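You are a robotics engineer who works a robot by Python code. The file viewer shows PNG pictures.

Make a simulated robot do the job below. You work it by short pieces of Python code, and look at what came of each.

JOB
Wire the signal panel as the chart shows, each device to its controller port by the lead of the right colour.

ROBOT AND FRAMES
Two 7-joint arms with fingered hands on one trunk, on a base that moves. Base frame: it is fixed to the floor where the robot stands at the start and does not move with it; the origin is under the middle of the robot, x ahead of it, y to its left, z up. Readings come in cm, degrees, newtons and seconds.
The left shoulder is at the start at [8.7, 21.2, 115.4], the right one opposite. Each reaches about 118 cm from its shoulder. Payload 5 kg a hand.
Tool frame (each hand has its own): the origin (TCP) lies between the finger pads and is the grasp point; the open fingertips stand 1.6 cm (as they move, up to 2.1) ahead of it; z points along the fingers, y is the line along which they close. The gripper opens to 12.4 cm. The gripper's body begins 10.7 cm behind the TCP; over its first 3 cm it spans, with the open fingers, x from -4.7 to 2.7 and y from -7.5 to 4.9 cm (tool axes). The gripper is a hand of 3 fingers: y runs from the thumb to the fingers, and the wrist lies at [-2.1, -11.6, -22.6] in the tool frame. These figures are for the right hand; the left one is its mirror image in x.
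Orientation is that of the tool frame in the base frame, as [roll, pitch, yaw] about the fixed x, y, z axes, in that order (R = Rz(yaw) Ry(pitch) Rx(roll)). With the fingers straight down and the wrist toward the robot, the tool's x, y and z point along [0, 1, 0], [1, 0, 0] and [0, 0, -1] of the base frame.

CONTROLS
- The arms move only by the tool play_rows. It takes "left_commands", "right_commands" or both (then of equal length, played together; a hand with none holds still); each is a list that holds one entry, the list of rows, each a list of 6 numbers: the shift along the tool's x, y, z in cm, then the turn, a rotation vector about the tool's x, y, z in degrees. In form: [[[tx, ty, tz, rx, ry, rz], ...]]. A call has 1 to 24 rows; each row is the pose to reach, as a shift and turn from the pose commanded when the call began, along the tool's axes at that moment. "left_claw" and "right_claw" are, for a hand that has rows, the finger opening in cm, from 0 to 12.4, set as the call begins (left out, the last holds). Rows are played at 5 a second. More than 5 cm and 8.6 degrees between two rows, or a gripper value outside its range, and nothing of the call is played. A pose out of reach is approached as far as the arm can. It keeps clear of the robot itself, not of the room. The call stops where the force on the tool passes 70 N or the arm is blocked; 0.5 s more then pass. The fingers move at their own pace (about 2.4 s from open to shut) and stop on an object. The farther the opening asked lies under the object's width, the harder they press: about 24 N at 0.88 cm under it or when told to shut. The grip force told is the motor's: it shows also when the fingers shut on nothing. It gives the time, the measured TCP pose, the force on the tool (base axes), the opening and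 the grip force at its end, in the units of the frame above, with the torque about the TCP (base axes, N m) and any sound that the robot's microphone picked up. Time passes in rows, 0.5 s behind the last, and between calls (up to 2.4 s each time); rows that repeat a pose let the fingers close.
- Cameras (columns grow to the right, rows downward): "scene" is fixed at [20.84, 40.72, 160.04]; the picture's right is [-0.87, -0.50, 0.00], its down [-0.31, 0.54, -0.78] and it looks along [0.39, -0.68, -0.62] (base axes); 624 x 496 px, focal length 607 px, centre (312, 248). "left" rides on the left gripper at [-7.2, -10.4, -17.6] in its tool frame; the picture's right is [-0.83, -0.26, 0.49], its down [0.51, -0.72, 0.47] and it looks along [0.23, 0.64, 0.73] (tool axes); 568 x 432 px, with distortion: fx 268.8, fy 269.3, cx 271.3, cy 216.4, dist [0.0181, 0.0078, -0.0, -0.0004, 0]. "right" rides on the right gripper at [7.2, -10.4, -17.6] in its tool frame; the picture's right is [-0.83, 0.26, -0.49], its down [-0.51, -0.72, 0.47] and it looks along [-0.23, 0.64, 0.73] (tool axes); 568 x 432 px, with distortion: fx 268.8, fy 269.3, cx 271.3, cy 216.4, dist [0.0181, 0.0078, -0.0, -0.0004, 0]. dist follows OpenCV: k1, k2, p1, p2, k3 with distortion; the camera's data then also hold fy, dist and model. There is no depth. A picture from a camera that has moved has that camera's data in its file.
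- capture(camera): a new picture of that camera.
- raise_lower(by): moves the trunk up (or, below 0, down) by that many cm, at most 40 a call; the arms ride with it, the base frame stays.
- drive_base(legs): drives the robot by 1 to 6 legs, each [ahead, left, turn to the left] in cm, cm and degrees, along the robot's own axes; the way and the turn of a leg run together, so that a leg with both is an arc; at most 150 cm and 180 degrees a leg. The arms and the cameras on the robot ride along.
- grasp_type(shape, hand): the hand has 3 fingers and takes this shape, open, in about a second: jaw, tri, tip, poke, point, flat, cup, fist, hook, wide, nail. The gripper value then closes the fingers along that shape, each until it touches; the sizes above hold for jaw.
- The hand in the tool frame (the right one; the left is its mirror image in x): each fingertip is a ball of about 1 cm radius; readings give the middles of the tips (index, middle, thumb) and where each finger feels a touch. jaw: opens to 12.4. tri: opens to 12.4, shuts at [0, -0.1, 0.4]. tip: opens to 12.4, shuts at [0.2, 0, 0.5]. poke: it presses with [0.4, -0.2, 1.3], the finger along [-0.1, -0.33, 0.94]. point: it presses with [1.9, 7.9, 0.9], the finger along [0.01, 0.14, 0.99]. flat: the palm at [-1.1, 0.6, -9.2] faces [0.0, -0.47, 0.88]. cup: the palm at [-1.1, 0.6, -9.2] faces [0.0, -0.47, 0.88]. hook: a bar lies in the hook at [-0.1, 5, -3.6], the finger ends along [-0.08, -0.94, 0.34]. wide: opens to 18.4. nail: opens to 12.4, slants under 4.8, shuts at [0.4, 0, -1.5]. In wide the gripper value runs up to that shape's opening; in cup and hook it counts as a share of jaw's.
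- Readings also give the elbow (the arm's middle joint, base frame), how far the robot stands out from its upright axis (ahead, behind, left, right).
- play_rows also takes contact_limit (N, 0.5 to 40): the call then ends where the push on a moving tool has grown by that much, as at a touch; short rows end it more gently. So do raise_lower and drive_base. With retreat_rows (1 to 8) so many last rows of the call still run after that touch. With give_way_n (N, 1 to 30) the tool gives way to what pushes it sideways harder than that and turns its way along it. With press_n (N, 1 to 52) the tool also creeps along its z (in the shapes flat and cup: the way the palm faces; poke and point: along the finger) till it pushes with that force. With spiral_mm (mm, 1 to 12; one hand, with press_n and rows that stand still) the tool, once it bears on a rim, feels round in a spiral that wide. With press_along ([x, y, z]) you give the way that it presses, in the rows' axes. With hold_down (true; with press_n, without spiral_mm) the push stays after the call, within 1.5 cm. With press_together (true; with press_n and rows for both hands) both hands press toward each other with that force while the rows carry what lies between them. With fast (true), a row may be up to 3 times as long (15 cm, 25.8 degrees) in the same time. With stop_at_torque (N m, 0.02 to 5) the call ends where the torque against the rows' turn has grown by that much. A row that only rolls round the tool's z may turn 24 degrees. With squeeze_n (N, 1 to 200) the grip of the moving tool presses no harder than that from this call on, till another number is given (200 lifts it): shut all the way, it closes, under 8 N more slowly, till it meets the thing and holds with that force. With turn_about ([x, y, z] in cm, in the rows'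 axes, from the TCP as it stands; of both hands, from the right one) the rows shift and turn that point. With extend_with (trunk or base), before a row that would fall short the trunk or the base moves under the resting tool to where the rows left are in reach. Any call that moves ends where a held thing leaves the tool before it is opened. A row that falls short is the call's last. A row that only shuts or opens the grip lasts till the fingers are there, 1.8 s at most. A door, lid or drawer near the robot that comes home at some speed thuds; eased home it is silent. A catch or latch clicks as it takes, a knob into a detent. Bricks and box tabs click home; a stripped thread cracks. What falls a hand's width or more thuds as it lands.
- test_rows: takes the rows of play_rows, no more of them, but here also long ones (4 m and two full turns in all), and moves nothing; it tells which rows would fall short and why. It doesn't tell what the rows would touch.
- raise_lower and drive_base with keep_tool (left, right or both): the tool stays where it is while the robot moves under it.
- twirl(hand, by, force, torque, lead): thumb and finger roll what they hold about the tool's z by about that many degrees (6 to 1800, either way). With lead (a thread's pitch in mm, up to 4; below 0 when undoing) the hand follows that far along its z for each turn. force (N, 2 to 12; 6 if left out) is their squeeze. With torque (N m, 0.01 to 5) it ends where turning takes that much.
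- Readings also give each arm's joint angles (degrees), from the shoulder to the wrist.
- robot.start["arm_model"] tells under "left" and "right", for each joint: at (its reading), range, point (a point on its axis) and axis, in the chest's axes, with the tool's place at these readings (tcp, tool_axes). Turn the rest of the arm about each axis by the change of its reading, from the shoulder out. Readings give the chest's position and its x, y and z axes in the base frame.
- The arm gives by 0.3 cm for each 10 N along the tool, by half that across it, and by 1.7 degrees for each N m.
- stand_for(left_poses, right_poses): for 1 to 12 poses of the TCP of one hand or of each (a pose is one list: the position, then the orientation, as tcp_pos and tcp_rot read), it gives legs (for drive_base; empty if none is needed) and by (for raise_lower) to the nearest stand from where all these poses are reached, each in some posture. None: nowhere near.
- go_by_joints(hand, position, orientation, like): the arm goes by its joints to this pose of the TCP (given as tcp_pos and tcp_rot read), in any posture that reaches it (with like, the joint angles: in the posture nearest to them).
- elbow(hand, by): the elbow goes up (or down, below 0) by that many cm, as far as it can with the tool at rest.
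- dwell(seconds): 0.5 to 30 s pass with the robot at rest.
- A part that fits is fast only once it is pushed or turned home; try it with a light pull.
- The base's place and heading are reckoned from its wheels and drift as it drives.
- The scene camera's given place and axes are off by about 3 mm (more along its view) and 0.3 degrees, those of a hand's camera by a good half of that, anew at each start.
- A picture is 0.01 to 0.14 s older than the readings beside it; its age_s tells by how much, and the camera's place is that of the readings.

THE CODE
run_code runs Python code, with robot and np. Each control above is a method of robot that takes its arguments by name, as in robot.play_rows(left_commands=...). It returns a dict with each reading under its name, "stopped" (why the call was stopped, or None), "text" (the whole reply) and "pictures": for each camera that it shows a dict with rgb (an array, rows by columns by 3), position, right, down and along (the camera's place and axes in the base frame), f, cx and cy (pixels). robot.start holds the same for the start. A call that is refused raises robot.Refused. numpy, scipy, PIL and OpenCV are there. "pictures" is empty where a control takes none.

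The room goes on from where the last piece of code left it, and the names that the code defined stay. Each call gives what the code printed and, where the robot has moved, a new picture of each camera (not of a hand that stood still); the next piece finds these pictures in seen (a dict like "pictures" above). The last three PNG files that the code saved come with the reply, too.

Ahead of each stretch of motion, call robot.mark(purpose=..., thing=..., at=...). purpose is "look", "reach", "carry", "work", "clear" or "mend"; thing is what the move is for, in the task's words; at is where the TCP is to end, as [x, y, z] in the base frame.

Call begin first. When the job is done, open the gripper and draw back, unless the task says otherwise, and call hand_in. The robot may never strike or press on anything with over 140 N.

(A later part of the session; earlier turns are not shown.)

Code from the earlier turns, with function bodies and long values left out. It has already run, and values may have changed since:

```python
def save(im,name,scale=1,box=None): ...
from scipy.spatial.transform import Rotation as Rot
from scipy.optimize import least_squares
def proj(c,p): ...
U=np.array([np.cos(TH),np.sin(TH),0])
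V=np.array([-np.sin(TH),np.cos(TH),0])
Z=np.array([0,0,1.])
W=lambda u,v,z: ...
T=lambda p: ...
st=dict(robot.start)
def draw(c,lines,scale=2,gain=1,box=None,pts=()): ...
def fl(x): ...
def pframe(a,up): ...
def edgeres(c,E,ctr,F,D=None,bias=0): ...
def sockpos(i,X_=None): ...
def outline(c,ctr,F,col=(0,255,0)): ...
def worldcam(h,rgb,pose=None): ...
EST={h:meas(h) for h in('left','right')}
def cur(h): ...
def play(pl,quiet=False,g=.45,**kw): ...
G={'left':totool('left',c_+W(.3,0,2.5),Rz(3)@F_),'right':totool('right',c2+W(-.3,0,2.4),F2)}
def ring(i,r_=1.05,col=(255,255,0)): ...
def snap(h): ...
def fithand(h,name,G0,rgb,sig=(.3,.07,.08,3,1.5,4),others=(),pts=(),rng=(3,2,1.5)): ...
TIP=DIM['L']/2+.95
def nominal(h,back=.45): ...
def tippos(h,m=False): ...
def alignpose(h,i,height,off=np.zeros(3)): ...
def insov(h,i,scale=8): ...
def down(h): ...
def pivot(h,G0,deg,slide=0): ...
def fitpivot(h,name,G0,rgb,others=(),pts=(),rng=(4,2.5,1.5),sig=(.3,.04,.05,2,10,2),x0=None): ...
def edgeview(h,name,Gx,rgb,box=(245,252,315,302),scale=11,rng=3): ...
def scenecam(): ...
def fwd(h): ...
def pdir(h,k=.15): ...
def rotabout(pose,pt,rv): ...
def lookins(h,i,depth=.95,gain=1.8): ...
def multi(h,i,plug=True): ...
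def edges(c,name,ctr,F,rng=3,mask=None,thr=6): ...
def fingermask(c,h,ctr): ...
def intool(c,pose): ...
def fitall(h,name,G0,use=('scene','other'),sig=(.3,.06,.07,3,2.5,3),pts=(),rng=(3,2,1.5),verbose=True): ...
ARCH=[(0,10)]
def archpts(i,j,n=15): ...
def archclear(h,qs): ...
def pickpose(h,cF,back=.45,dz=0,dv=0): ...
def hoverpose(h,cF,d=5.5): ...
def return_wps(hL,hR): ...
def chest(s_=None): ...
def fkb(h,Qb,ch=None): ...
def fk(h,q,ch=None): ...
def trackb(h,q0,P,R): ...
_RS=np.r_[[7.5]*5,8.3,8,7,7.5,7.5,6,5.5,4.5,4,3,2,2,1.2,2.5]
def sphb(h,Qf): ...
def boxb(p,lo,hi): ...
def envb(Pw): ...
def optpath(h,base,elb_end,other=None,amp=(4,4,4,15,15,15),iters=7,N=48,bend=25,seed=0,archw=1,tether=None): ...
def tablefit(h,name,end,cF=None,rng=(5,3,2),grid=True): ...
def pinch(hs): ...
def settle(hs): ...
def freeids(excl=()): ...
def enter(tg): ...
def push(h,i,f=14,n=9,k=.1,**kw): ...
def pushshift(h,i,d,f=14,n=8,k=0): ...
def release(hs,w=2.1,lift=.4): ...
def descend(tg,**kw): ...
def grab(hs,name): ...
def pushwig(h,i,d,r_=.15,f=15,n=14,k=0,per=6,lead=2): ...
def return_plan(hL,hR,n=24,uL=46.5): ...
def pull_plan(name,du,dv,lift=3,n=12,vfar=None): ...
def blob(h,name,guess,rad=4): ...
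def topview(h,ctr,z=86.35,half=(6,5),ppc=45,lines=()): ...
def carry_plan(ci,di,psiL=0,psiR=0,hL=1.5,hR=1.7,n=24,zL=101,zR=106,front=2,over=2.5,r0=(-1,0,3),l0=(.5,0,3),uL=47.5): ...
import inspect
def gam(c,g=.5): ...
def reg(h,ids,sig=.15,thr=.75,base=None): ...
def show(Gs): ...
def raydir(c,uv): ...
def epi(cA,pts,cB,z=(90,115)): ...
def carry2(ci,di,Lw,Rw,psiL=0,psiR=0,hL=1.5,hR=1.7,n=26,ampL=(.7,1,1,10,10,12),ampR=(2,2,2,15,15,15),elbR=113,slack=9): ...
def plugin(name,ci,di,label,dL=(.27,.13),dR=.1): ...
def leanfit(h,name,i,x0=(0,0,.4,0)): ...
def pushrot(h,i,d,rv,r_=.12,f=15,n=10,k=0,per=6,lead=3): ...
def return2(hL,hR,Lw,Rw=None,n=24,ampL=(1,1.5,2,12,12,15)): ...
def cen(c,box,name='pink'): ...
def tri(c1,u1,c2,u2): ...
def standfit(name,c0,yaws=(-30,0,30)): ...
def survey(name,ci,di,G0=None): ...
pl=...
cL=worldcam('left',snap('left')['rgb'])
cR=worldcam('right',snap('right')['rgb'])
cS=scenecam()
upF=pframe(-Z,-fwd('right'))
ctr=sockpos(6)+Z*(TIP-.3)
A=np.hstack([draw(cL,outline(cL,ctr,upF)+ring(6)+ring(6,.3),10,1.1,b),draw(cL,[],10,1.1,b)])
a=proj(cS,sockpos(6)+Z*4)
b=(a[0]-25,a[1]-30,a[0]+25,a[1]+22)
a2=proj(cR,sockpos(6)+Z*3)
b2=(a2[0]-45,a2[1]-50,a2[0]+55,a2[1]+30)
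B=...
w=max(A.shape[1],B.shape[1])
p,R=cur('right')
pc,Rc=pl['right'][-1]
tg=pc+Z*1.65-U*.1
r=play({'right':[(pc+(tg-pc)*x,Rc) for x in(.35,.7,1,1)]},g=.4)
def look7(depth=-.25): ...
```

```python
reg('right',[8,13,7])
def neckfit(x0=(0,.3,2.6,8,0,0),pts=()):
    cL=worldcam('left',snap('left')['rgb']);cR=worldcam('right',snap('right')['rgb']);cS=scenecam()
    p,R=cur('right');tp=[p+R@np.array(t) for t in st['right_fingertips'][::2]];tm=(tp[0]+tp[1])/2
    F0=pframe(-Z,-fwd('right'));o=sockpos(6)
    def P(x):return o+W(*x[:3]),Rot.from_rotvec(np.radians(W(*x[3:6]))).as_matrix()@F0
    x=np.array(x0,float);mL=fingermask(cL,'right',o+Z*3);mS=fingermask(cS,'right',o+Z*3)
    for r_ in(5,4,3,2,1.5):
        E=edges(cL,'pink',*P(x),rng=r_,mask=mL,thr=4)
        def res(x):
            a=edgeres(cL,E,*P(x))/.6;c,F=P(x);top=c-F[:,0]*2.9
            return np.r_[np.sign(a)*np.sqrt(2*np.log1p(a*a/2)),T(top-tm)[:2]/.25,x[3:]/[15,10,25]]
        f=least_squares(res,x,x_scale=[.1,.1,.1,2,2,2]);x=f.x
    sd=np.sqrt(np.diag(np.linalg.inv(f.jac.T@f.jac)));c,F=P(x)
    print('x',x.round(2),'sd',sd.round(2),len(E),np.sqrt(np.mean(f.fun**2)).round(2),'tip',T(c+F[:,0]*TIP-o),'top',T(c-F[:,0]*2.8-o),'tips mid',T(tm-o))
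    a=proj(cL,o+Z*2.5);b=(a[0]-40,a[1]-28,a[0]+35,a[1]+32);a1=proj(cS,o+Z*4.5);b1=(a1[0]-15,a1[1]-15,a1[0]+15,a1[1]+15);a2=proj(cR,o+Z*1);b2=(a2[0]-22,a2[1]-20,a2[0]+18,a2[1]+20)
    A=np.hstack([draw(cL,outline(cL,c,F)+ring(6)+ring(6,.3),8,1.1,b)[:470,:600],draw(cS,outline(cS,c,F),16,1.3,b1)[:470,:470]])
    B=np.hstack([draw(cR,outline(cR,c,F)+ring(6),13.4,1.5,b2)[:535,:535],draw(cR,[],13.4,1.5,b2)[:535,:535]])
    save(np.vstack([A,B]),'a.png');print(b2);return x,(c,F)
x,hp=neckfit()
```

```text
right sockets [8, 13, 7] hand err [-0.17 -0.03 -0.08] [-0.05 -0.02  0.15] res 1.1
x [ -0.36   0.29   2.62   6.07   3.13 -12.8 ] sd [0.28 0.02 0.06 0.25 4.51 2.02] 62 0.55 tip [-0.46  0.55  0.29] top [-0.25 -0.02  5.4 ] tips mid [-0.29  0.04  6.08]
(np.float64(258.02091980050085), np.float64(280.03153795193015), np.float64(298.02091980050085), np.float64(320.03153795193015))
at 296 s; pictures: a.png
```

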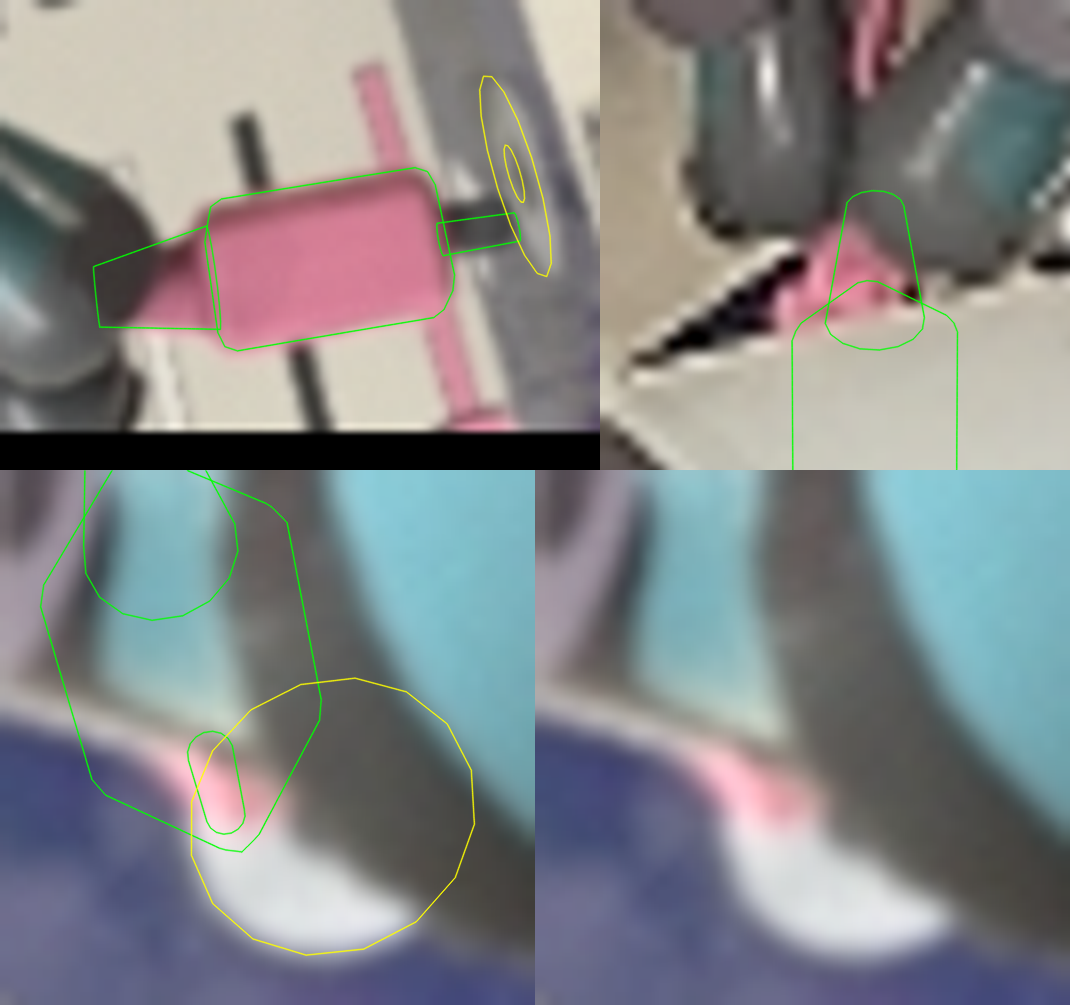

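```python
def neckfit2(x0,ER=None,ES=None):
    cL=worldcam('left',snap('left')['rgb']);cR=worldcam('right',snap('right')['rgb']);cS=scenecam()
    p,R=cur('right');tp=[p+R@np.array(t) for t in st['right_fingertips'][::2]];tm=(tp[0]+tp[1])/2
    F0=pframe(-Z,-fwd('right'));o=sockpos(6)
    def P(x):return o+W(*x[:3]),Rot.from_rotvec(np.radians(W(*x[3:6]))).as_matrix()@F0
    x=np.array(x0,float);mL=fingermask(cL,'right',o+Z*3)
    for r_ in(3,2,1.5):
        E=edges(cL,'pink',*P(x),rng=r_,mask=mL,thr=4)
        def res(x):
            a=edgeres(cL,E,*P(x))/.9;c,F=P(x);top=c-F[:,0]*2.9
            ex=[edgeres(cc,EE,c,F)/s_ for cc,EE,s_ in((cR,ER,.8),(cS,ES,.6)) if EE is not None]
            return np.concatenate([np.sign(a)*np.sqrt(2*np.log1p(a*a/2)),T(top-tm)[:2]/.25,x[3:]/[15,10,25]]+ex)
        f=least_squares(res,x,x_scale=[.1,.1,.1,2,2,2]);x=f.x
    sd=np.sqrt(np.diag(np.linalg.inv(f.jac.T@f.jac)));c,F=P(x)
    print('x',x.round(2),'sd',sd.round(2),len(E),np.sqrt(np.mean(f.fun**2)).round(2),'tip',T(c+F[:,0]*TIP-o),'top',T(c-F[:,0]*2.8-o),'tips mid',T(tm-o))
    a=proj(cL,o+Z*2.5);b=(a[0]-40,a[1]-28,a[0]+35,a[1]+32);a1=proj(cS,o+Z*4.5);b1=(a1[0]-15,a1[1]-15,a1[0]+15,a1[1]+15);a2=proj(cR,o+Z*1);b2=(a2[0]-22,a2[1]-20,a2[0]+18,a2[1]+20)
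    A=np.hstack([draw(cL,outline(cL,c,F)+ring(6)+ring(6,.3),8,1.1,b)[:470,:600],draw(cS,outline(cS,c,F),16,1.3,b1)[:470,:470]])
    B=np.hstack([draw(cR,outline(cR,c,F)+ring(6),13.4,1.5,b2)[:535,:535],draw(cR,[],13.4,1.5,b2)[:535,:535]])
    save(np.vstack([A,B]),'a.png');print(b1,b2);return x,(c,F)
def zp(x,y,x0,y0,s):return [x0+(x+.5)/s-.5,y0+(y+.5)/s-.5]
def nn(a,b):v=np.array([a,b],float);return list(v/np.linalg.norm(v))
ER=np.array([[0]+zp(x_,y_-470,258,280,13.4)+nn(*n_) for x_,y_,n_ in[(165,767,(-.62,.78)),(205,808,(-.62,.78)),(245,830,(0,1)),(287,808,(.85,.5))]])
a1=proj(scenecam(),sockpos(6)+Z*4.5);x1,y1=int(a1[0]-15),int(a1[1]-15)
ES=np.array([[0]+zp(775-600,325,x1,y1,16)+nn(-1,0),[1]+zp(812-600,262,x1,y1,16)+nn(-1,-.2)])
x,hp=neckfit2(x,ER,ES)
```

```text
x [ -0.08   0.26   2.56   6.06  -0.04 -13.99] sd [0.05 0.01 0.03 0.56 2.37 2.48] 63 0.47 tip [-0.04  0.51  0.23] top [-0.11 -0.03  5.35] tips mid [-0.29  0.04  6.08]
(np.float64(251.76747098129533), np.float64(270.98056706863326), np.float64(281.76747098129533), np.float64(300.98056706863326)) (np.float64(258.02091980050085), np.float64(280.03153795193015), np.float64(298.02091980050085), np.float64(320.03153795193015))
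at 296 s; pictures: a.png
```

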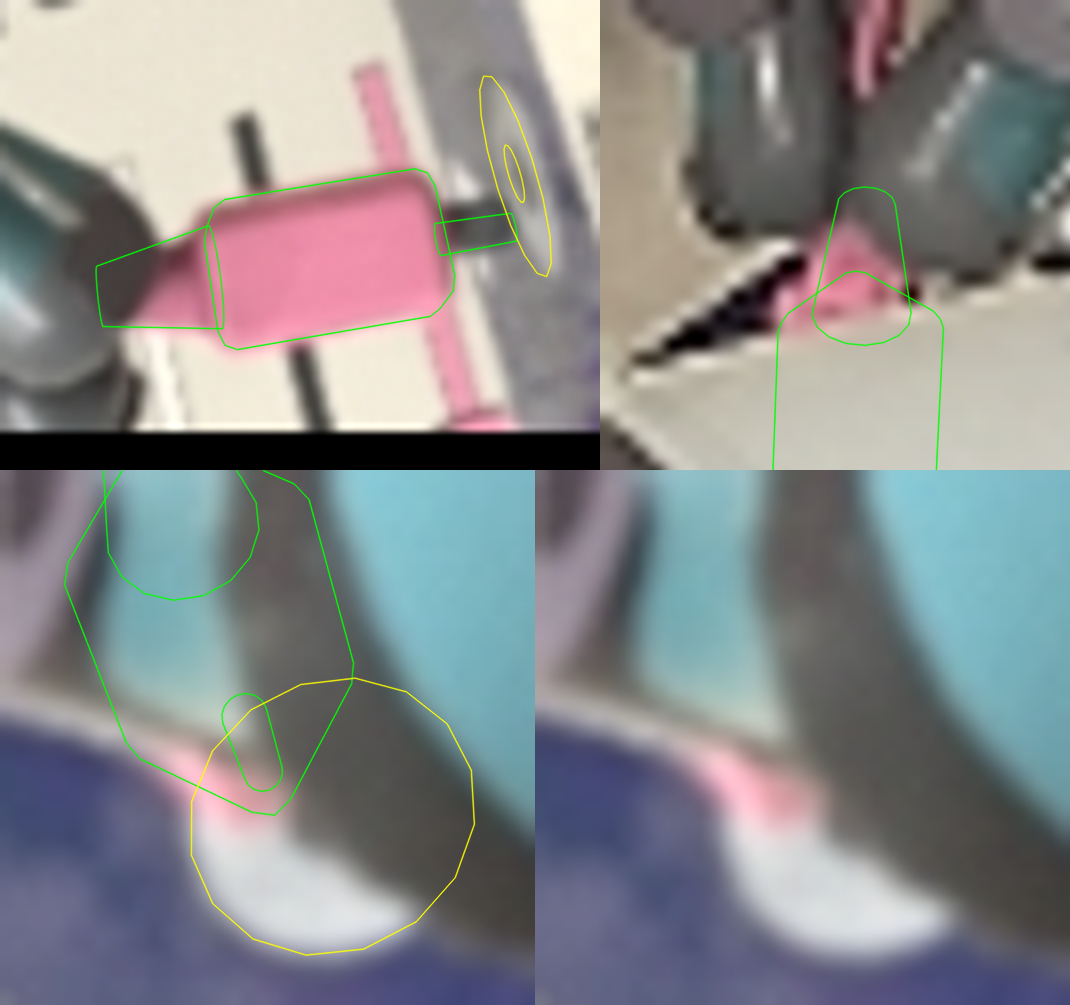

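```python
p,R=cur('right');d=U*.1-V*.48
robot.mark(purpose='work',thing='pink plug into port 7',at=fl(p+d-Z*1.3))
r=play({'right':[(p+d*.6,R),(p+d,R),(p+d,R),(p+d-Z*.3,R),(p+d-Z*.6,R)]},g=.3,contact_limit=3)
x,hp=neckfit2(x+np.array([.1,-.45,-.5,0,0,0]))
```

```text
stop: None t 297.2
  r tcp [65.72 -5.66 95.6 ] d [0.14 0.   0.04] [0.1 0.  0.1] F [-0.3  0.1  2.6] w 0.0 gf 13.5 q [76, 44, -86, 101, 91, -27, 32] elb [ 29. -57. 119.]
   ['left_touch: [[-0.19, 0.59, 0.41], -, [-0.2, -0.73, 0.4]]', 'right_touch: [[-0.17, 0.43, 0.99], -, -]']
x [  0.2   -0.2    2.1    7.13  -4.86 -15.15] sd [0.38 0.03 0.09 0.67 6.76 2.65] 57 0.39 tip [ 0.43  0.06 -0.22] top [-0.08 -0.51  4.87] tips mid [-0.09 -0.51  5.41]
(np.float64(251.76747098129533), np.float64(270.98056706863326), np.float64(281.76747098129533), np.float64(300.98056706863326)) (np.float64(251.64431573546602), np.float64(276.0590392042094), np.float64(291.644315735466), np.float64(316.0590392042094))
at 297 s; pictures: scene, right, a.png
```

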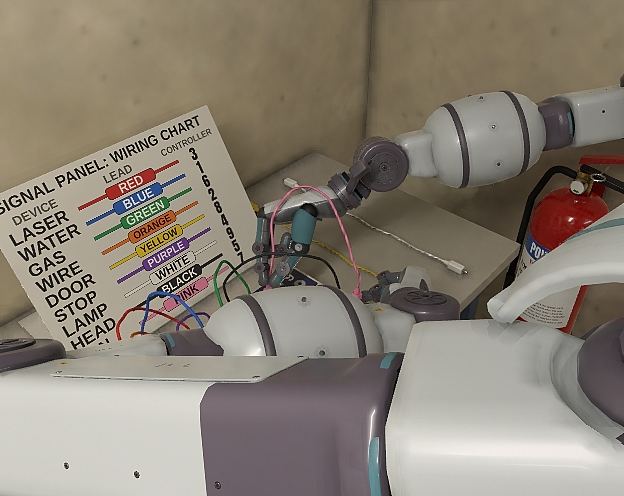

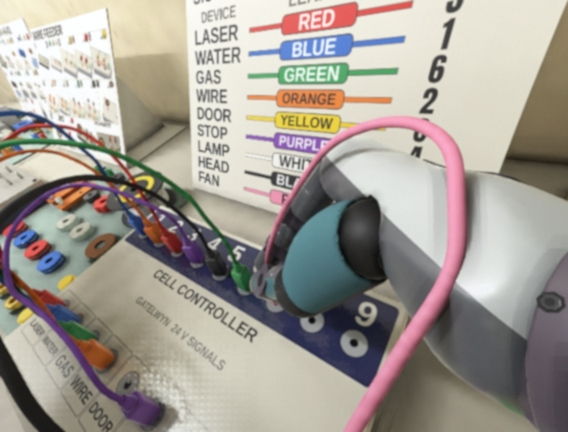

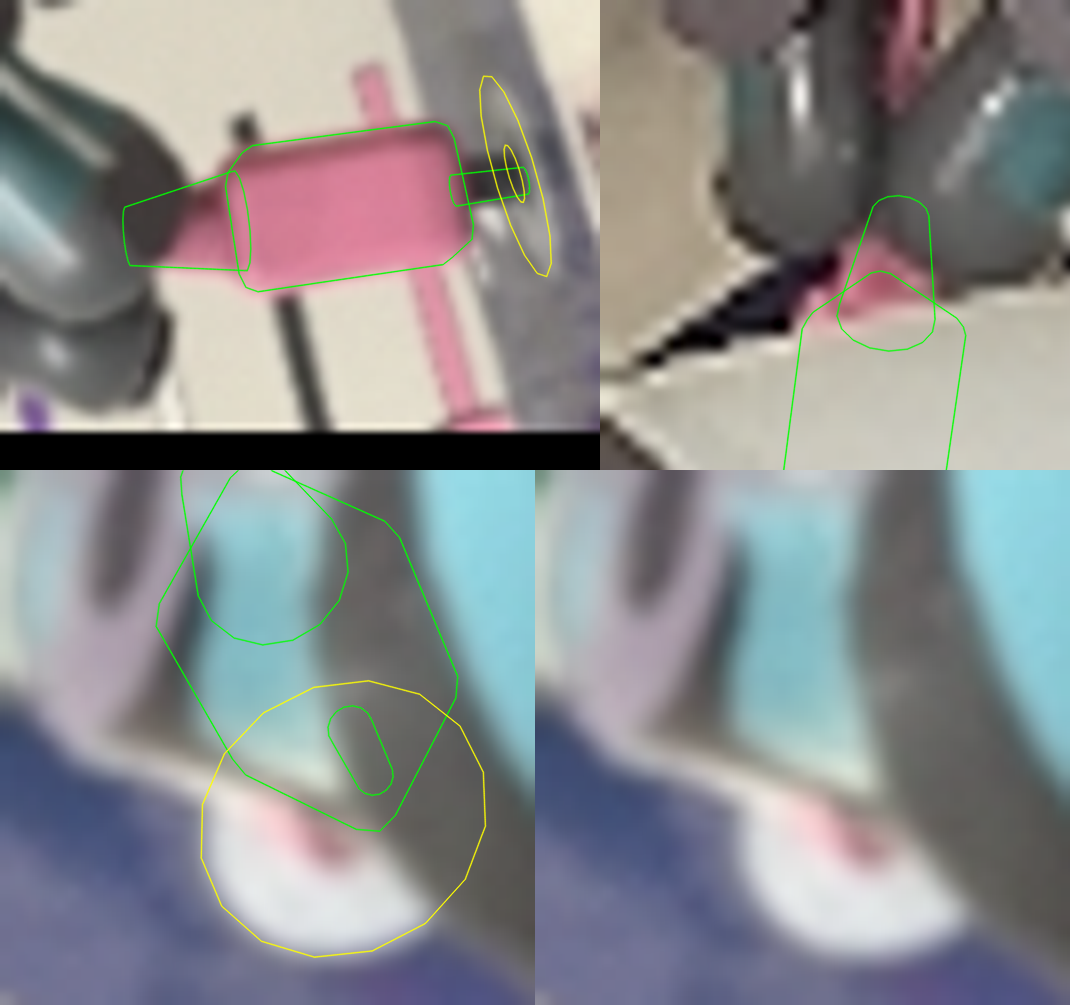

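```python
ER=np.array([[0]+zp(x_,y_-470,251,276,13.4)+nn(*n_) for x_,y_,n_ in[(268,825,(-.62,.78)),(300,853,(-.62,.78)),(333,868,(0,1)),(360,845,(.85,.5))]])
ES=np.array([[0]+zp(795-600,325,251,270,16)+nn(-1,0),[1]+zp(838-600,265,251,270,16)+nn(-1,-.2)])
x,hp=neckfit2(x,ER,ES)
```

```text
x [  0.07  -0.19   2.13   7.06   0.53 -15.7 ] sd [0.05 0.01 0.03 0.57 2.4  2.4 ] 60 0.45 tip [ 0.09  0.1  -0.19] top [ 0.05 -0.53  4.91] tips mid [-0.09 -0.51  5.41]
(np.float64(251.76747098129533), np.float64(270.98056706863326), np.float64(281.76747098129533), np.float64(300.98056706863326)) (np.float64(251.64431573546602), np.float64(276.0590392042094), np.float64(291.644315735466), np.float64(316.0590392042094))
at 297 s; pictures: a.png
```

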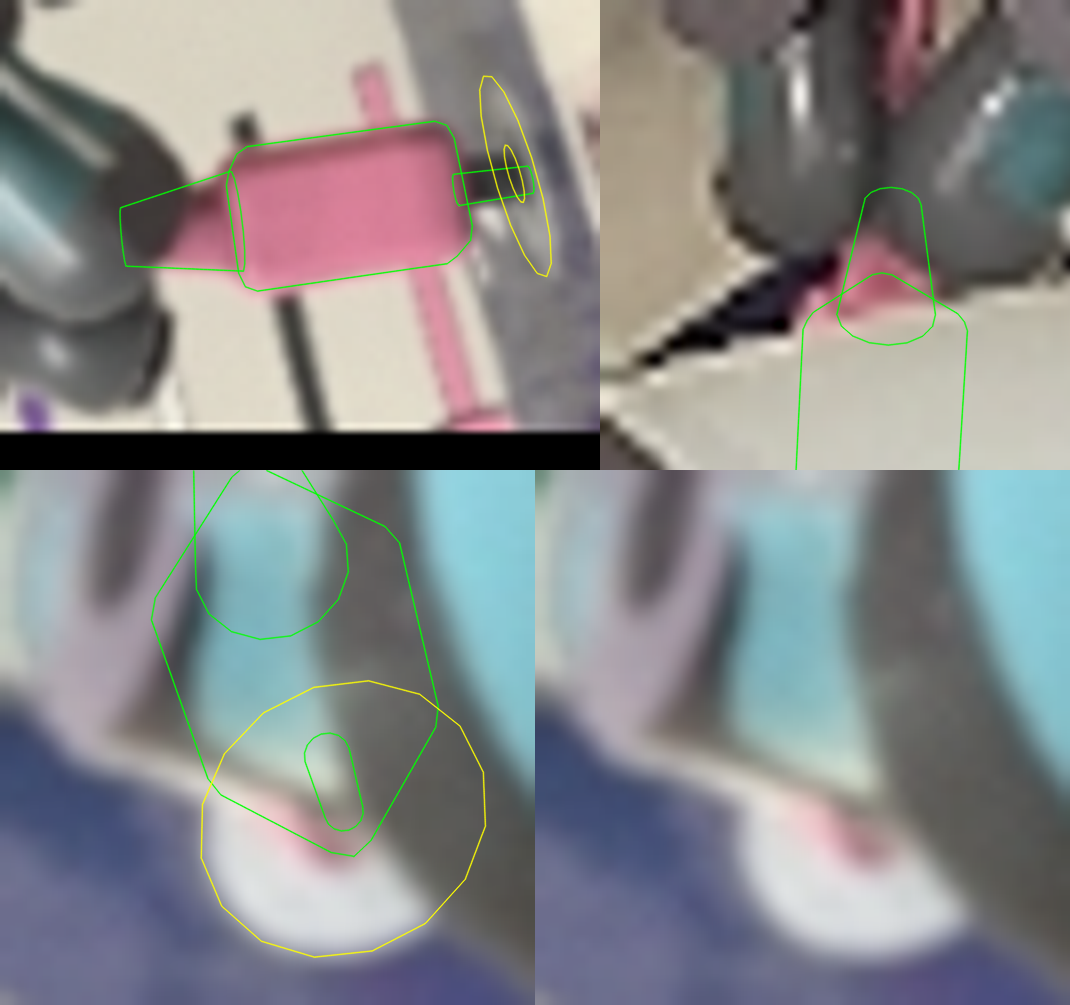

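```python
g_,F_=hp;p,R=cur('right');G['right']=(R.T@(g_-p),R.T@F_)
okR=pushwig('right',6,V*.52-U*.03,r_=.14,n=12,k=0,lead=3,f=15)
print(okR,T(cur('right')[0]));look7(.95)
```

```text
right push: tip [ 0.04  0.6  -1.11] F [-2.1 -1.1 14.8] gf 5.0 ['heard: snap'] [[0.37, 0.86, 0.51], [0.11, -0.82, 0.26]]
True [65.55 -5.19 94.65]
[array([0.56, 0.43, 4.54]), array([-0.93, -0.44,  4.53])] [[0.37, 0.86, 0.51], [-1.17, -0.38, -6.27], [0.11, -0.82, 0.26]]
at 300 s; pictures: scene, right, a.png
```

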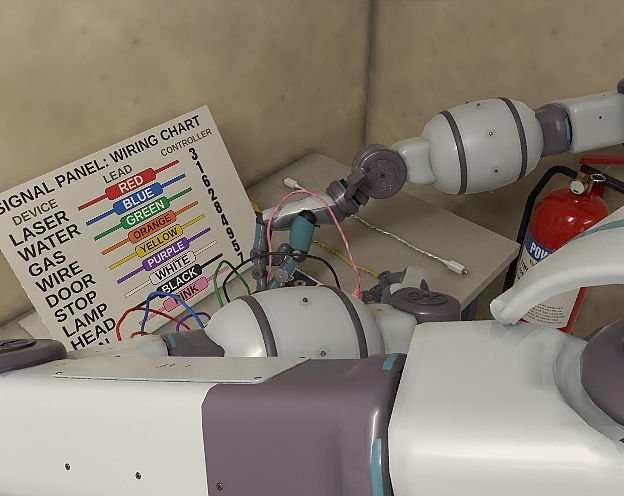

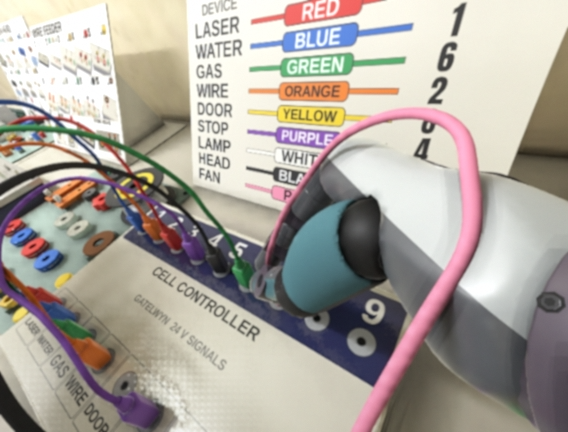

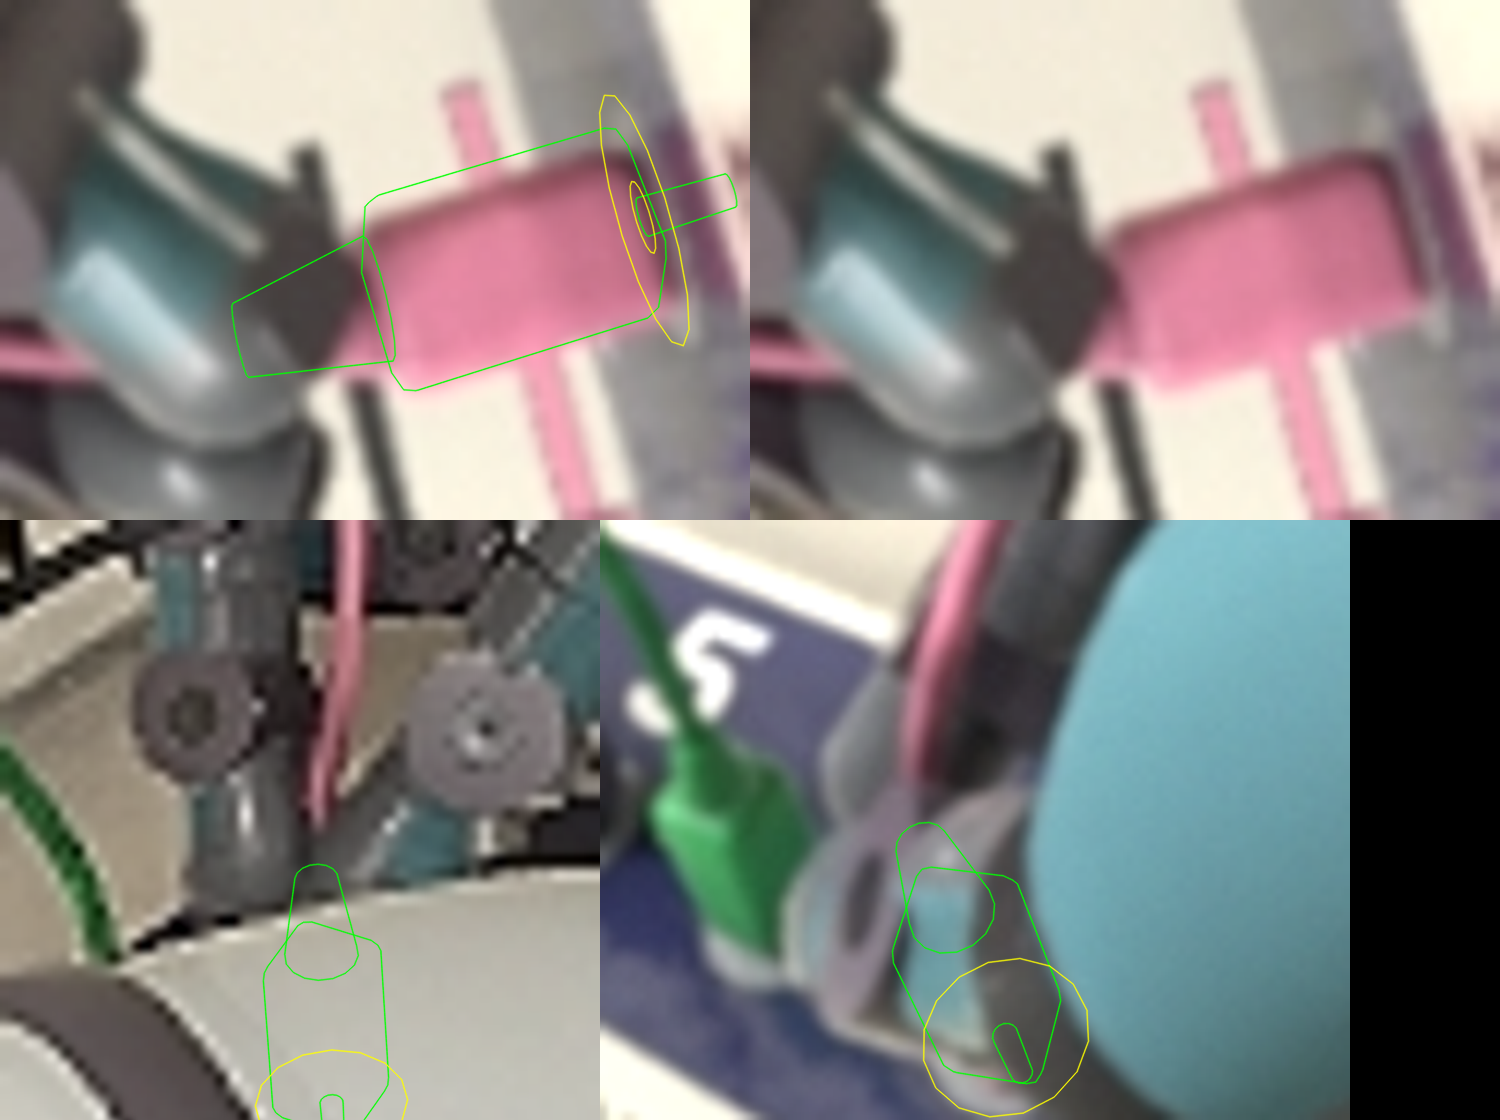

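```python
reg('left',[15,17],thr=.85)
G['left'],e=fitall('left','pink',G['left'],use=('scene',),sig=(.15,.05,.05,2,2,1.5));EST['left']=(cur('left')[0]+e*.5,cur('left')[1])
print(T(tippos('left')-sockpos(17)))
robot.mark(purpose='work',thing='pink plug into FAN',at=fl(alignpose('left',17,-.95)[0]))
enter({'left':17})
okL=pushrot('left',17,fwd('left')*.27+V*.15,-U*3.5,r_=.14,n=11,k=.07,f=14.5)
print(okL);leanfit('left','pink',17,(0,0,0 if okL else .4,0))
```

```text
left sockets [15, 17] hand err [ 0.01 -0.08  0.04] [ 0.04 -0.   -0.02] res 0.5
left fit [-0.03 -0.02 -0.01 -0.62 -0.52 -0.56] sd [1.8 1.6 1. ] hand err [ 0.02 -0.    0.02] n [39, 14] rms 0.63
[0.   0.1  1.53]
stop: None t 301.5
  l tcp [ 52.07 -12.47  93.2 ] d [-0.1  -0.05  0.26] [-0.1 -0.1 -0.1] F [-0.5  1.2  2.5] w 0.86 gf 9.9 q [80, 36, -114, 132, -18, -68, 28] elb [ 49.  39. 119.]
   ['left_touch: [[-0.22, 0.52, 0.53], -, [-0.08, -0.76, 0.42]]', 'right_touch: [[-0.25, 0.54, 0.84], -, [-0.3, -0.03, 0.73]]']
left push: tip [ 0.18 -0.14 -0.96] F [-4.9 -0.2  9.9] gf 13.8 ['heard: snap'] [[-0.24, 1.29, 0.65], [-0.09, -1.53, 0.29]]
True
lean +u,+v, proud, yaw [ 4.56 -2.75  0.11 -2.71] sd [1.86 2.21 0.08 3.9 ] n [19, 38] rms 0.63
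tips rel. socket [array([-0.33, -1.44,  1.67]), array([-0.53,  1.4 ,  1.7 ])] plug ctr [ 0.12 -0.07  1.5 ] [[-0.2, 0.72, 0.44], None, [0.0, -0.7, 0.44]]
at 304 s; pictures: scene, left, a.png
```

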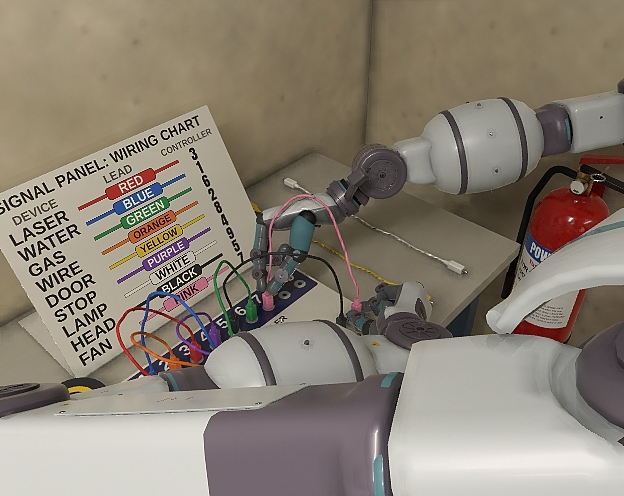

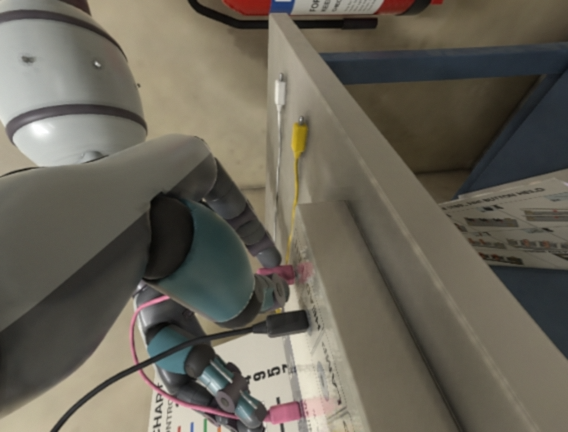

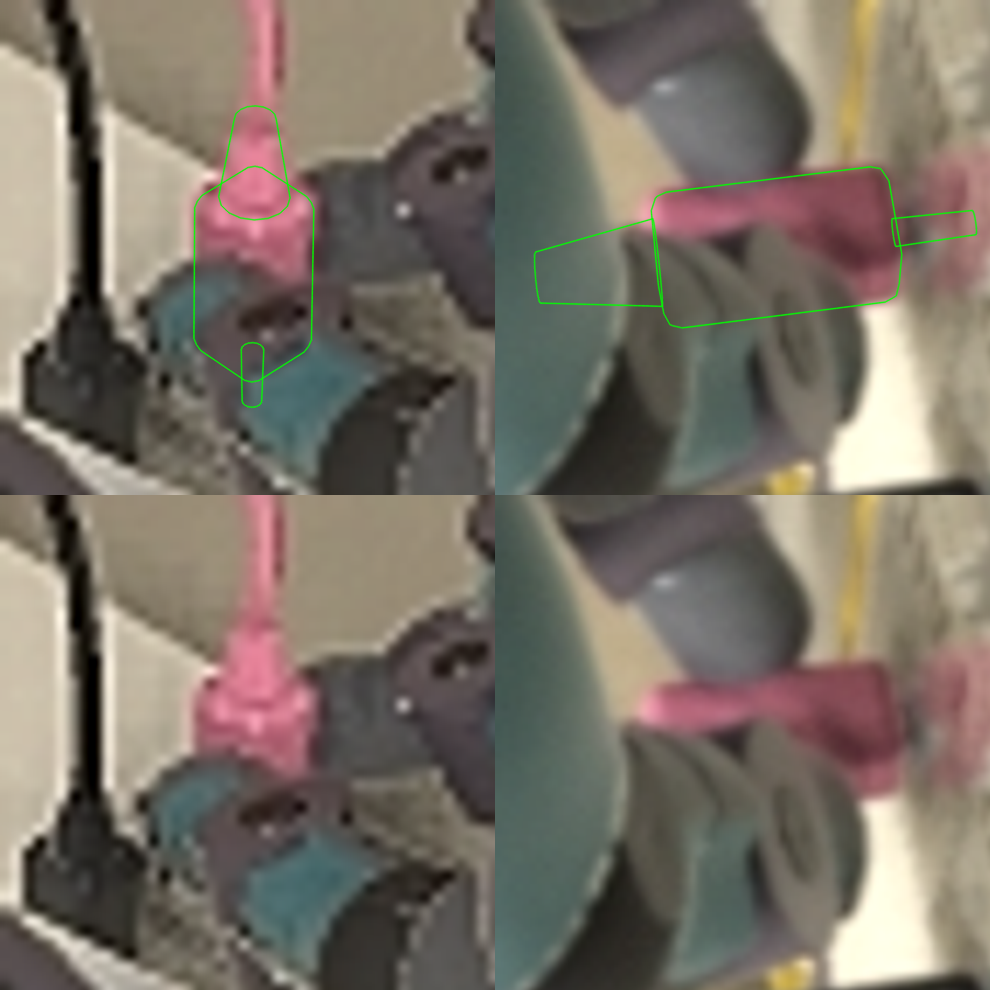

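```python
cL=worldcam('left',snap('left')['rgb']);L=[]
for i in (16,17,6):L+=outline(cL,sockpos(i)+Z*1.4,pframe(-Z,-U))
b=(250,250,345,345)
save(np.hstack([draw(cL,L,8,1.5,b),draw(cL,[],8,1.5,b)]),'a.png')
```

```text
at 304 s; pictures: a.png
```

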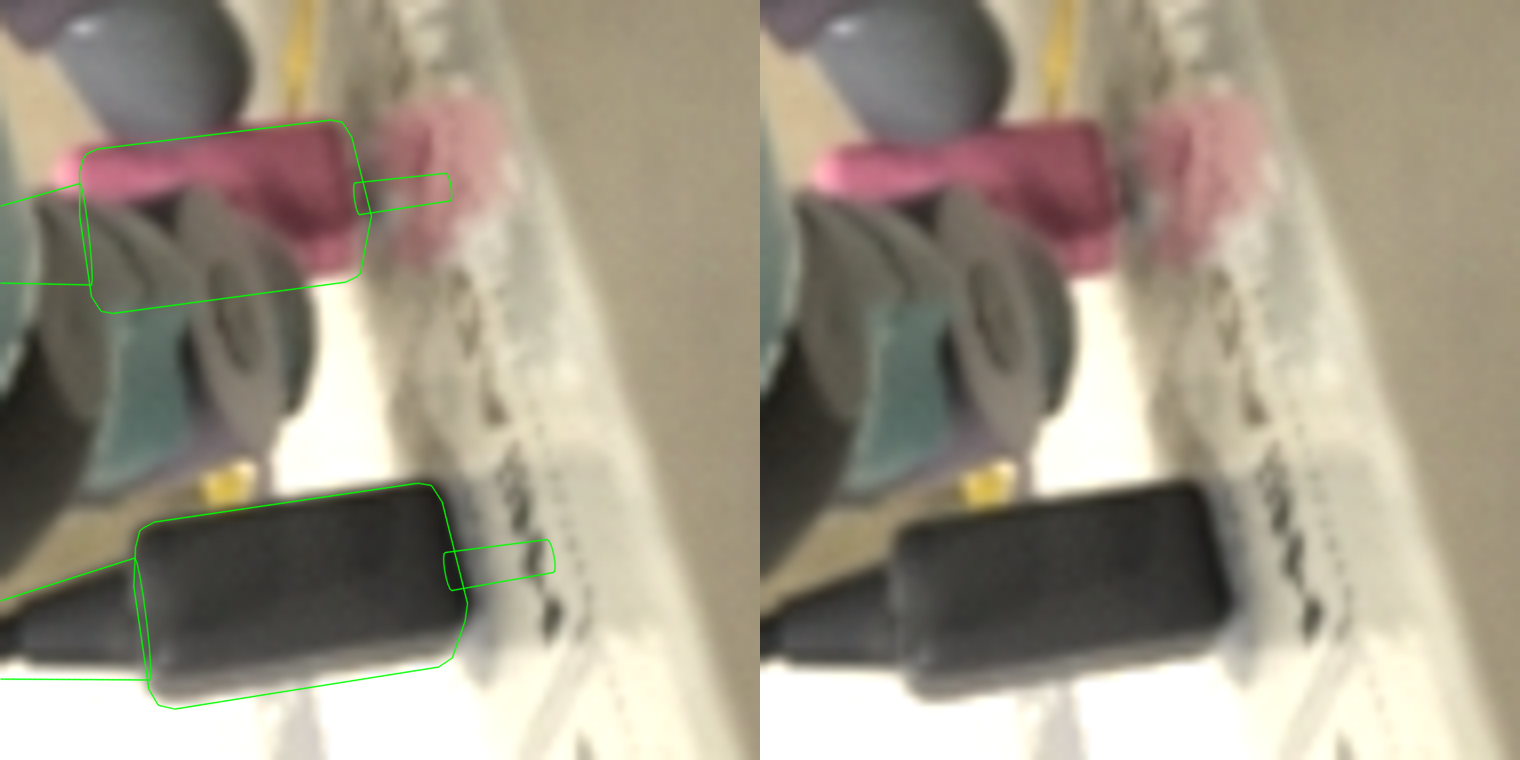

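```python
robot.mark(purpose='work',thing='pink plug into FAN',at=fl(cur('left')[0]-Z*.2))
pushwig('left',17,-U*.13+V*.03,r_=0,n=5,k=0,lead=2,f=14)
cL=worldcam('left',snap('left')['rgb']);L=[]
for i in (16,17,6):L+=outline(cL,sockpos(i)+Z*1.4,pframe(-Z,-U))
save(np.hstack([draw(cL,L,8,1.5,b),draw(cL,[],8,1.5,b)]),'a.png')
```

```text
left push: tip [-0.11 -0.1  -0.88] F [-4.1 -0.8 13.1] gf 13.7 ['left_mean force: [-3.55, 1.4, 12.97]'] [[-0.24, 1.29, 0.65], [-0.09, -1.53, 0.29]]
at 305 s; pictures: scene, a.png
```

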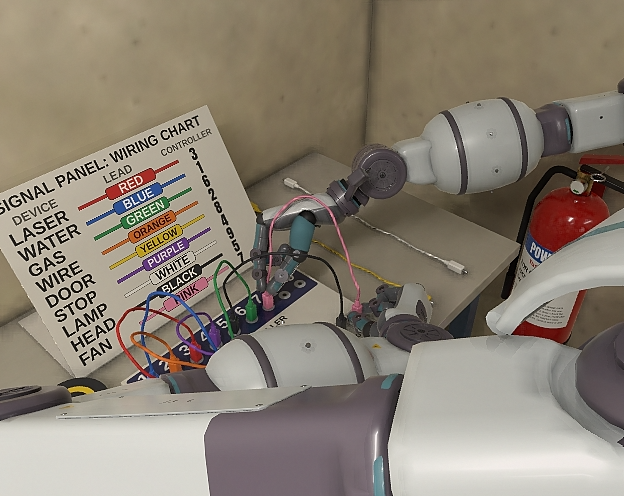

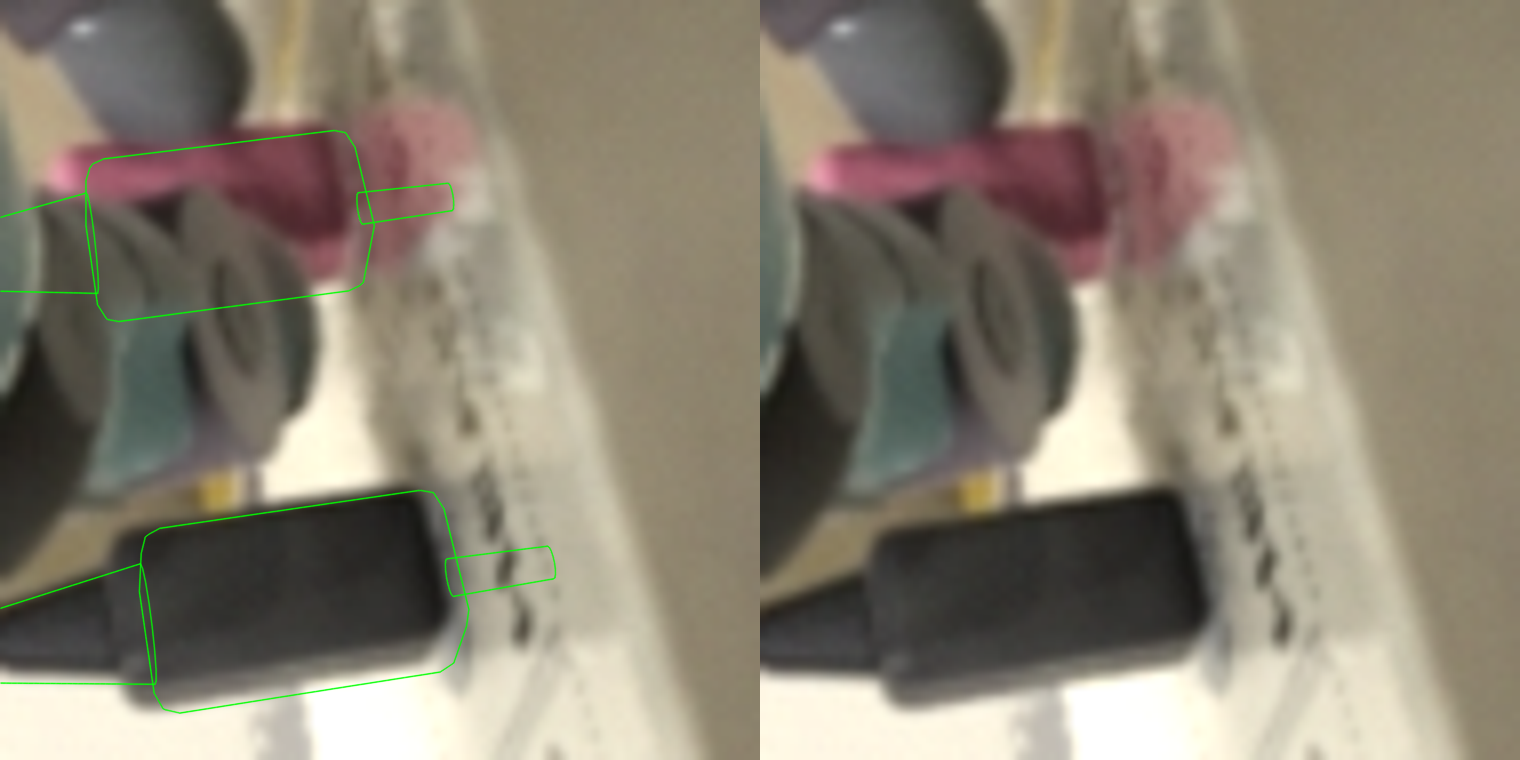

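```python
ARCH.append((6,17))
robot.mark(purpose='clear',thing='pink lead',at=fl(cur('left')[0]+Z*.7))
release(['left','right'],w=1.9,lift=.7)
print(T(cur('left')[0]),T(cur('right')[0]))
cS=scenecam();cR=worldcam('right',snap('right')['rgb']);cL=worldcam('left',snap('left')['rgb'])
save(draw(cS,[],5,1.1,(220,150,420,340)),'a.png')
```

```text
released [(2.07, array([-0.8, -3.1,  0.5]), array([0.2 , 0.  , 0.23])), (2.13, array([ 0.8,  0.7, -0.6]), array([ 0.25, -0.14,  0.26]))] ['left_touch: [-, -, [0.25, -3.22, -0.1]]']
[ 52.24 -12.31  92.4 ] [65.79 -5.33 94.91]
at 307 s; pictures: scene, right, left, a.png
```

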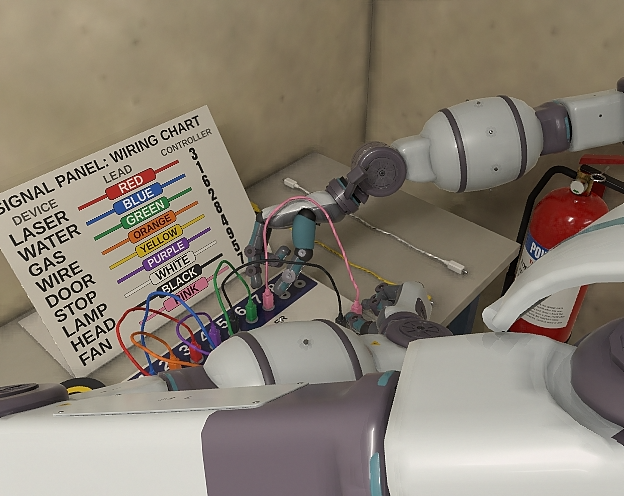

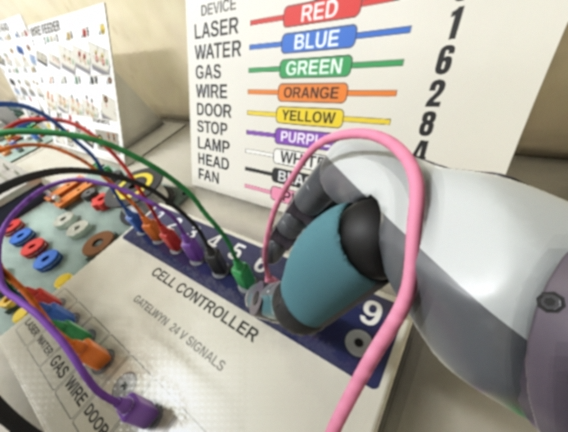

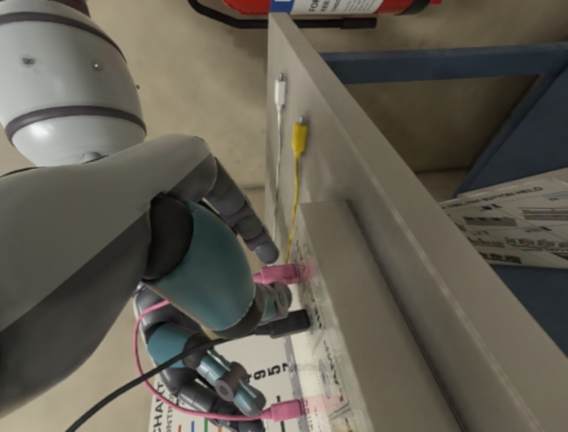

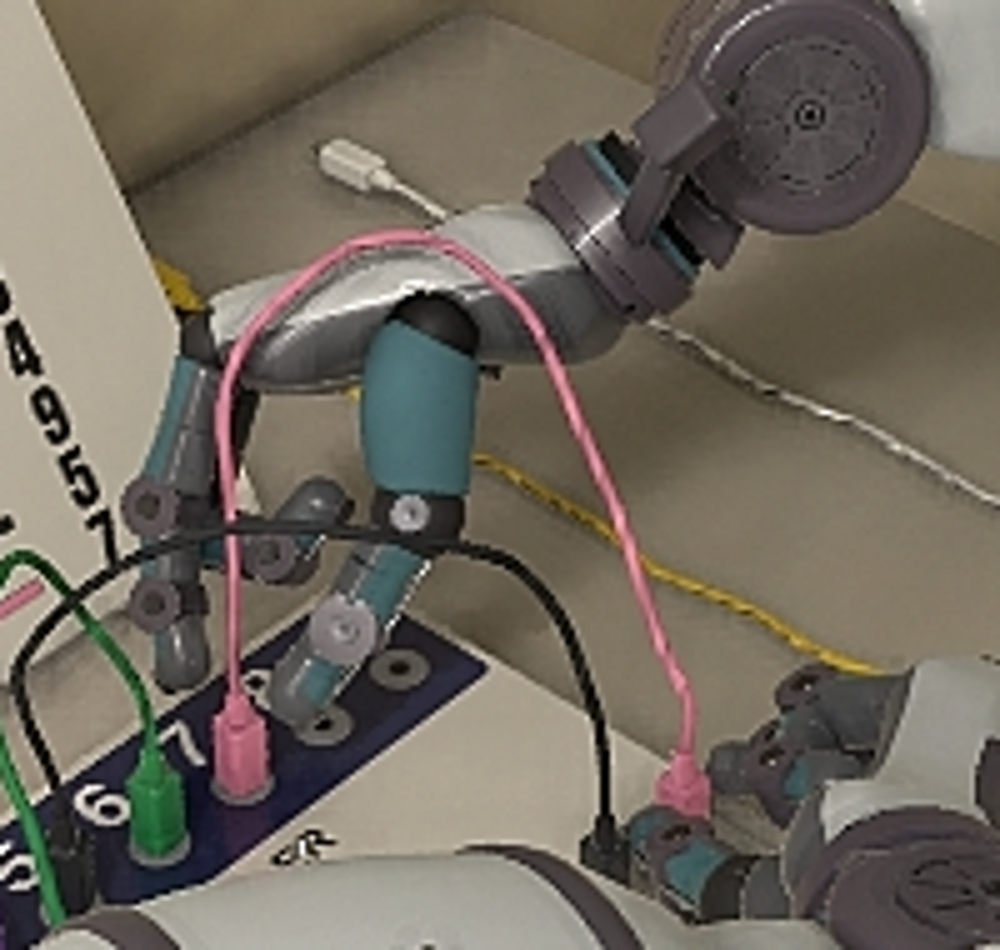

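```python
def cordtri(cA,ptsA,cB,polyB,zr=(93,114)):
    polyB=np.array(polyB,float);tt=np.linspace(0,len(polyB)-1,400);PB=np.stack([np.interp(tt,np.arange(len(polyB)),polyB[:,k]) for k in(0,1)],1);out=[]
    for uv in ptsA:
        d=raydir(cA,uv);o=cA['position'];zs=np.arange(zr[0],zr[1],.1);P=o+d*((zs-o[2])/d[2])[:,None]
        q=proj(cB,P);D=np.linalg.norm(q[:,None]-PB,axis=2).min(1);D[(P-cB['position'])@cB['along']<2]=1e3
        loc=[k for k in range(1,len(zs)-1) if D[k]<=D[k-1] and D[k]<D[k+1] and D[k]<6]
        print(np.round(uv),[(T(P[k]).round(1).tolist(),round(D[k],1)) for k in loc]);out.append([P[k] for k in loc])
    return out
pS=[(220+x_/5,150+y_/5) for x_,y_ in[(232,560),(224,420),(250,325),(320,262),(400,236),(480,270),(545,340),(600,460),(650,610)]]
o=cordtri(cS,pS,cR,[(268,280),(270,225),(290,178),(325,142),(365,132),(400,150),(417,200),(410,280),(385,340),(335,430)])
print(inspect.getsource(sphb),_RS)
```

```text
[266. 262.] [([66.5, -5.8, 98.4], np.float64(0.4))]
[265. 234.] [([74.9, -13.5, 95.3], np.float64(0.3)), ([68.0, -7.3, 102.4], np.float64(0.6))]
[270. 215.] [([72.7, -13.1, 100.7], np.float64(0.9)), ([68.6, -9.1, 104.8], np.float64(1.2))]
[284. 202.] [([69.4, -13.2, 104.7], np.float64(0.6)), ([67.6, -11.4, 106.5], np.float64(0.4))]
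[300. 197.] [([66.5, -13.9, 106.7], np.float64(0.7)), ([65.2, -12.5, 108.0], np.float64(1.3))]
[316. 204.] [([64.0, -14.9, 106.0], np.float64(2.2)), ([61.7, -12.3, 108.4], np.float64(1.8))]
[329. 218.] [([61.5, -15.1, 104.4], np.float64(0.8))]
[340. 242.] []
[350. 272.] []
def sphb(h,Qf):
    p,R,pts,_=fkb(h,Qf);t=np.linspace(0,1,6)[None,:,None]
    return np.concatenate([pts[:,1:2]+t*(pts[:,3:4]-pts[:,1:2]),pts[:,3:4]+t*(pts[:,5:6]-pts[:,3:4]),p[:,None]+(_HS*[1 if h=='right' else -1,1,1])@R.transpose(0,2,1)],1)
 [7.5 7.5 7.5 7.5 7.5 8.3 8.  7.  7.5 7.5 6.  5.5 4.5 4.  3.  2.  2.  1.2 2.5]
at 307 s; pictures: none, as the robot has not moved
```

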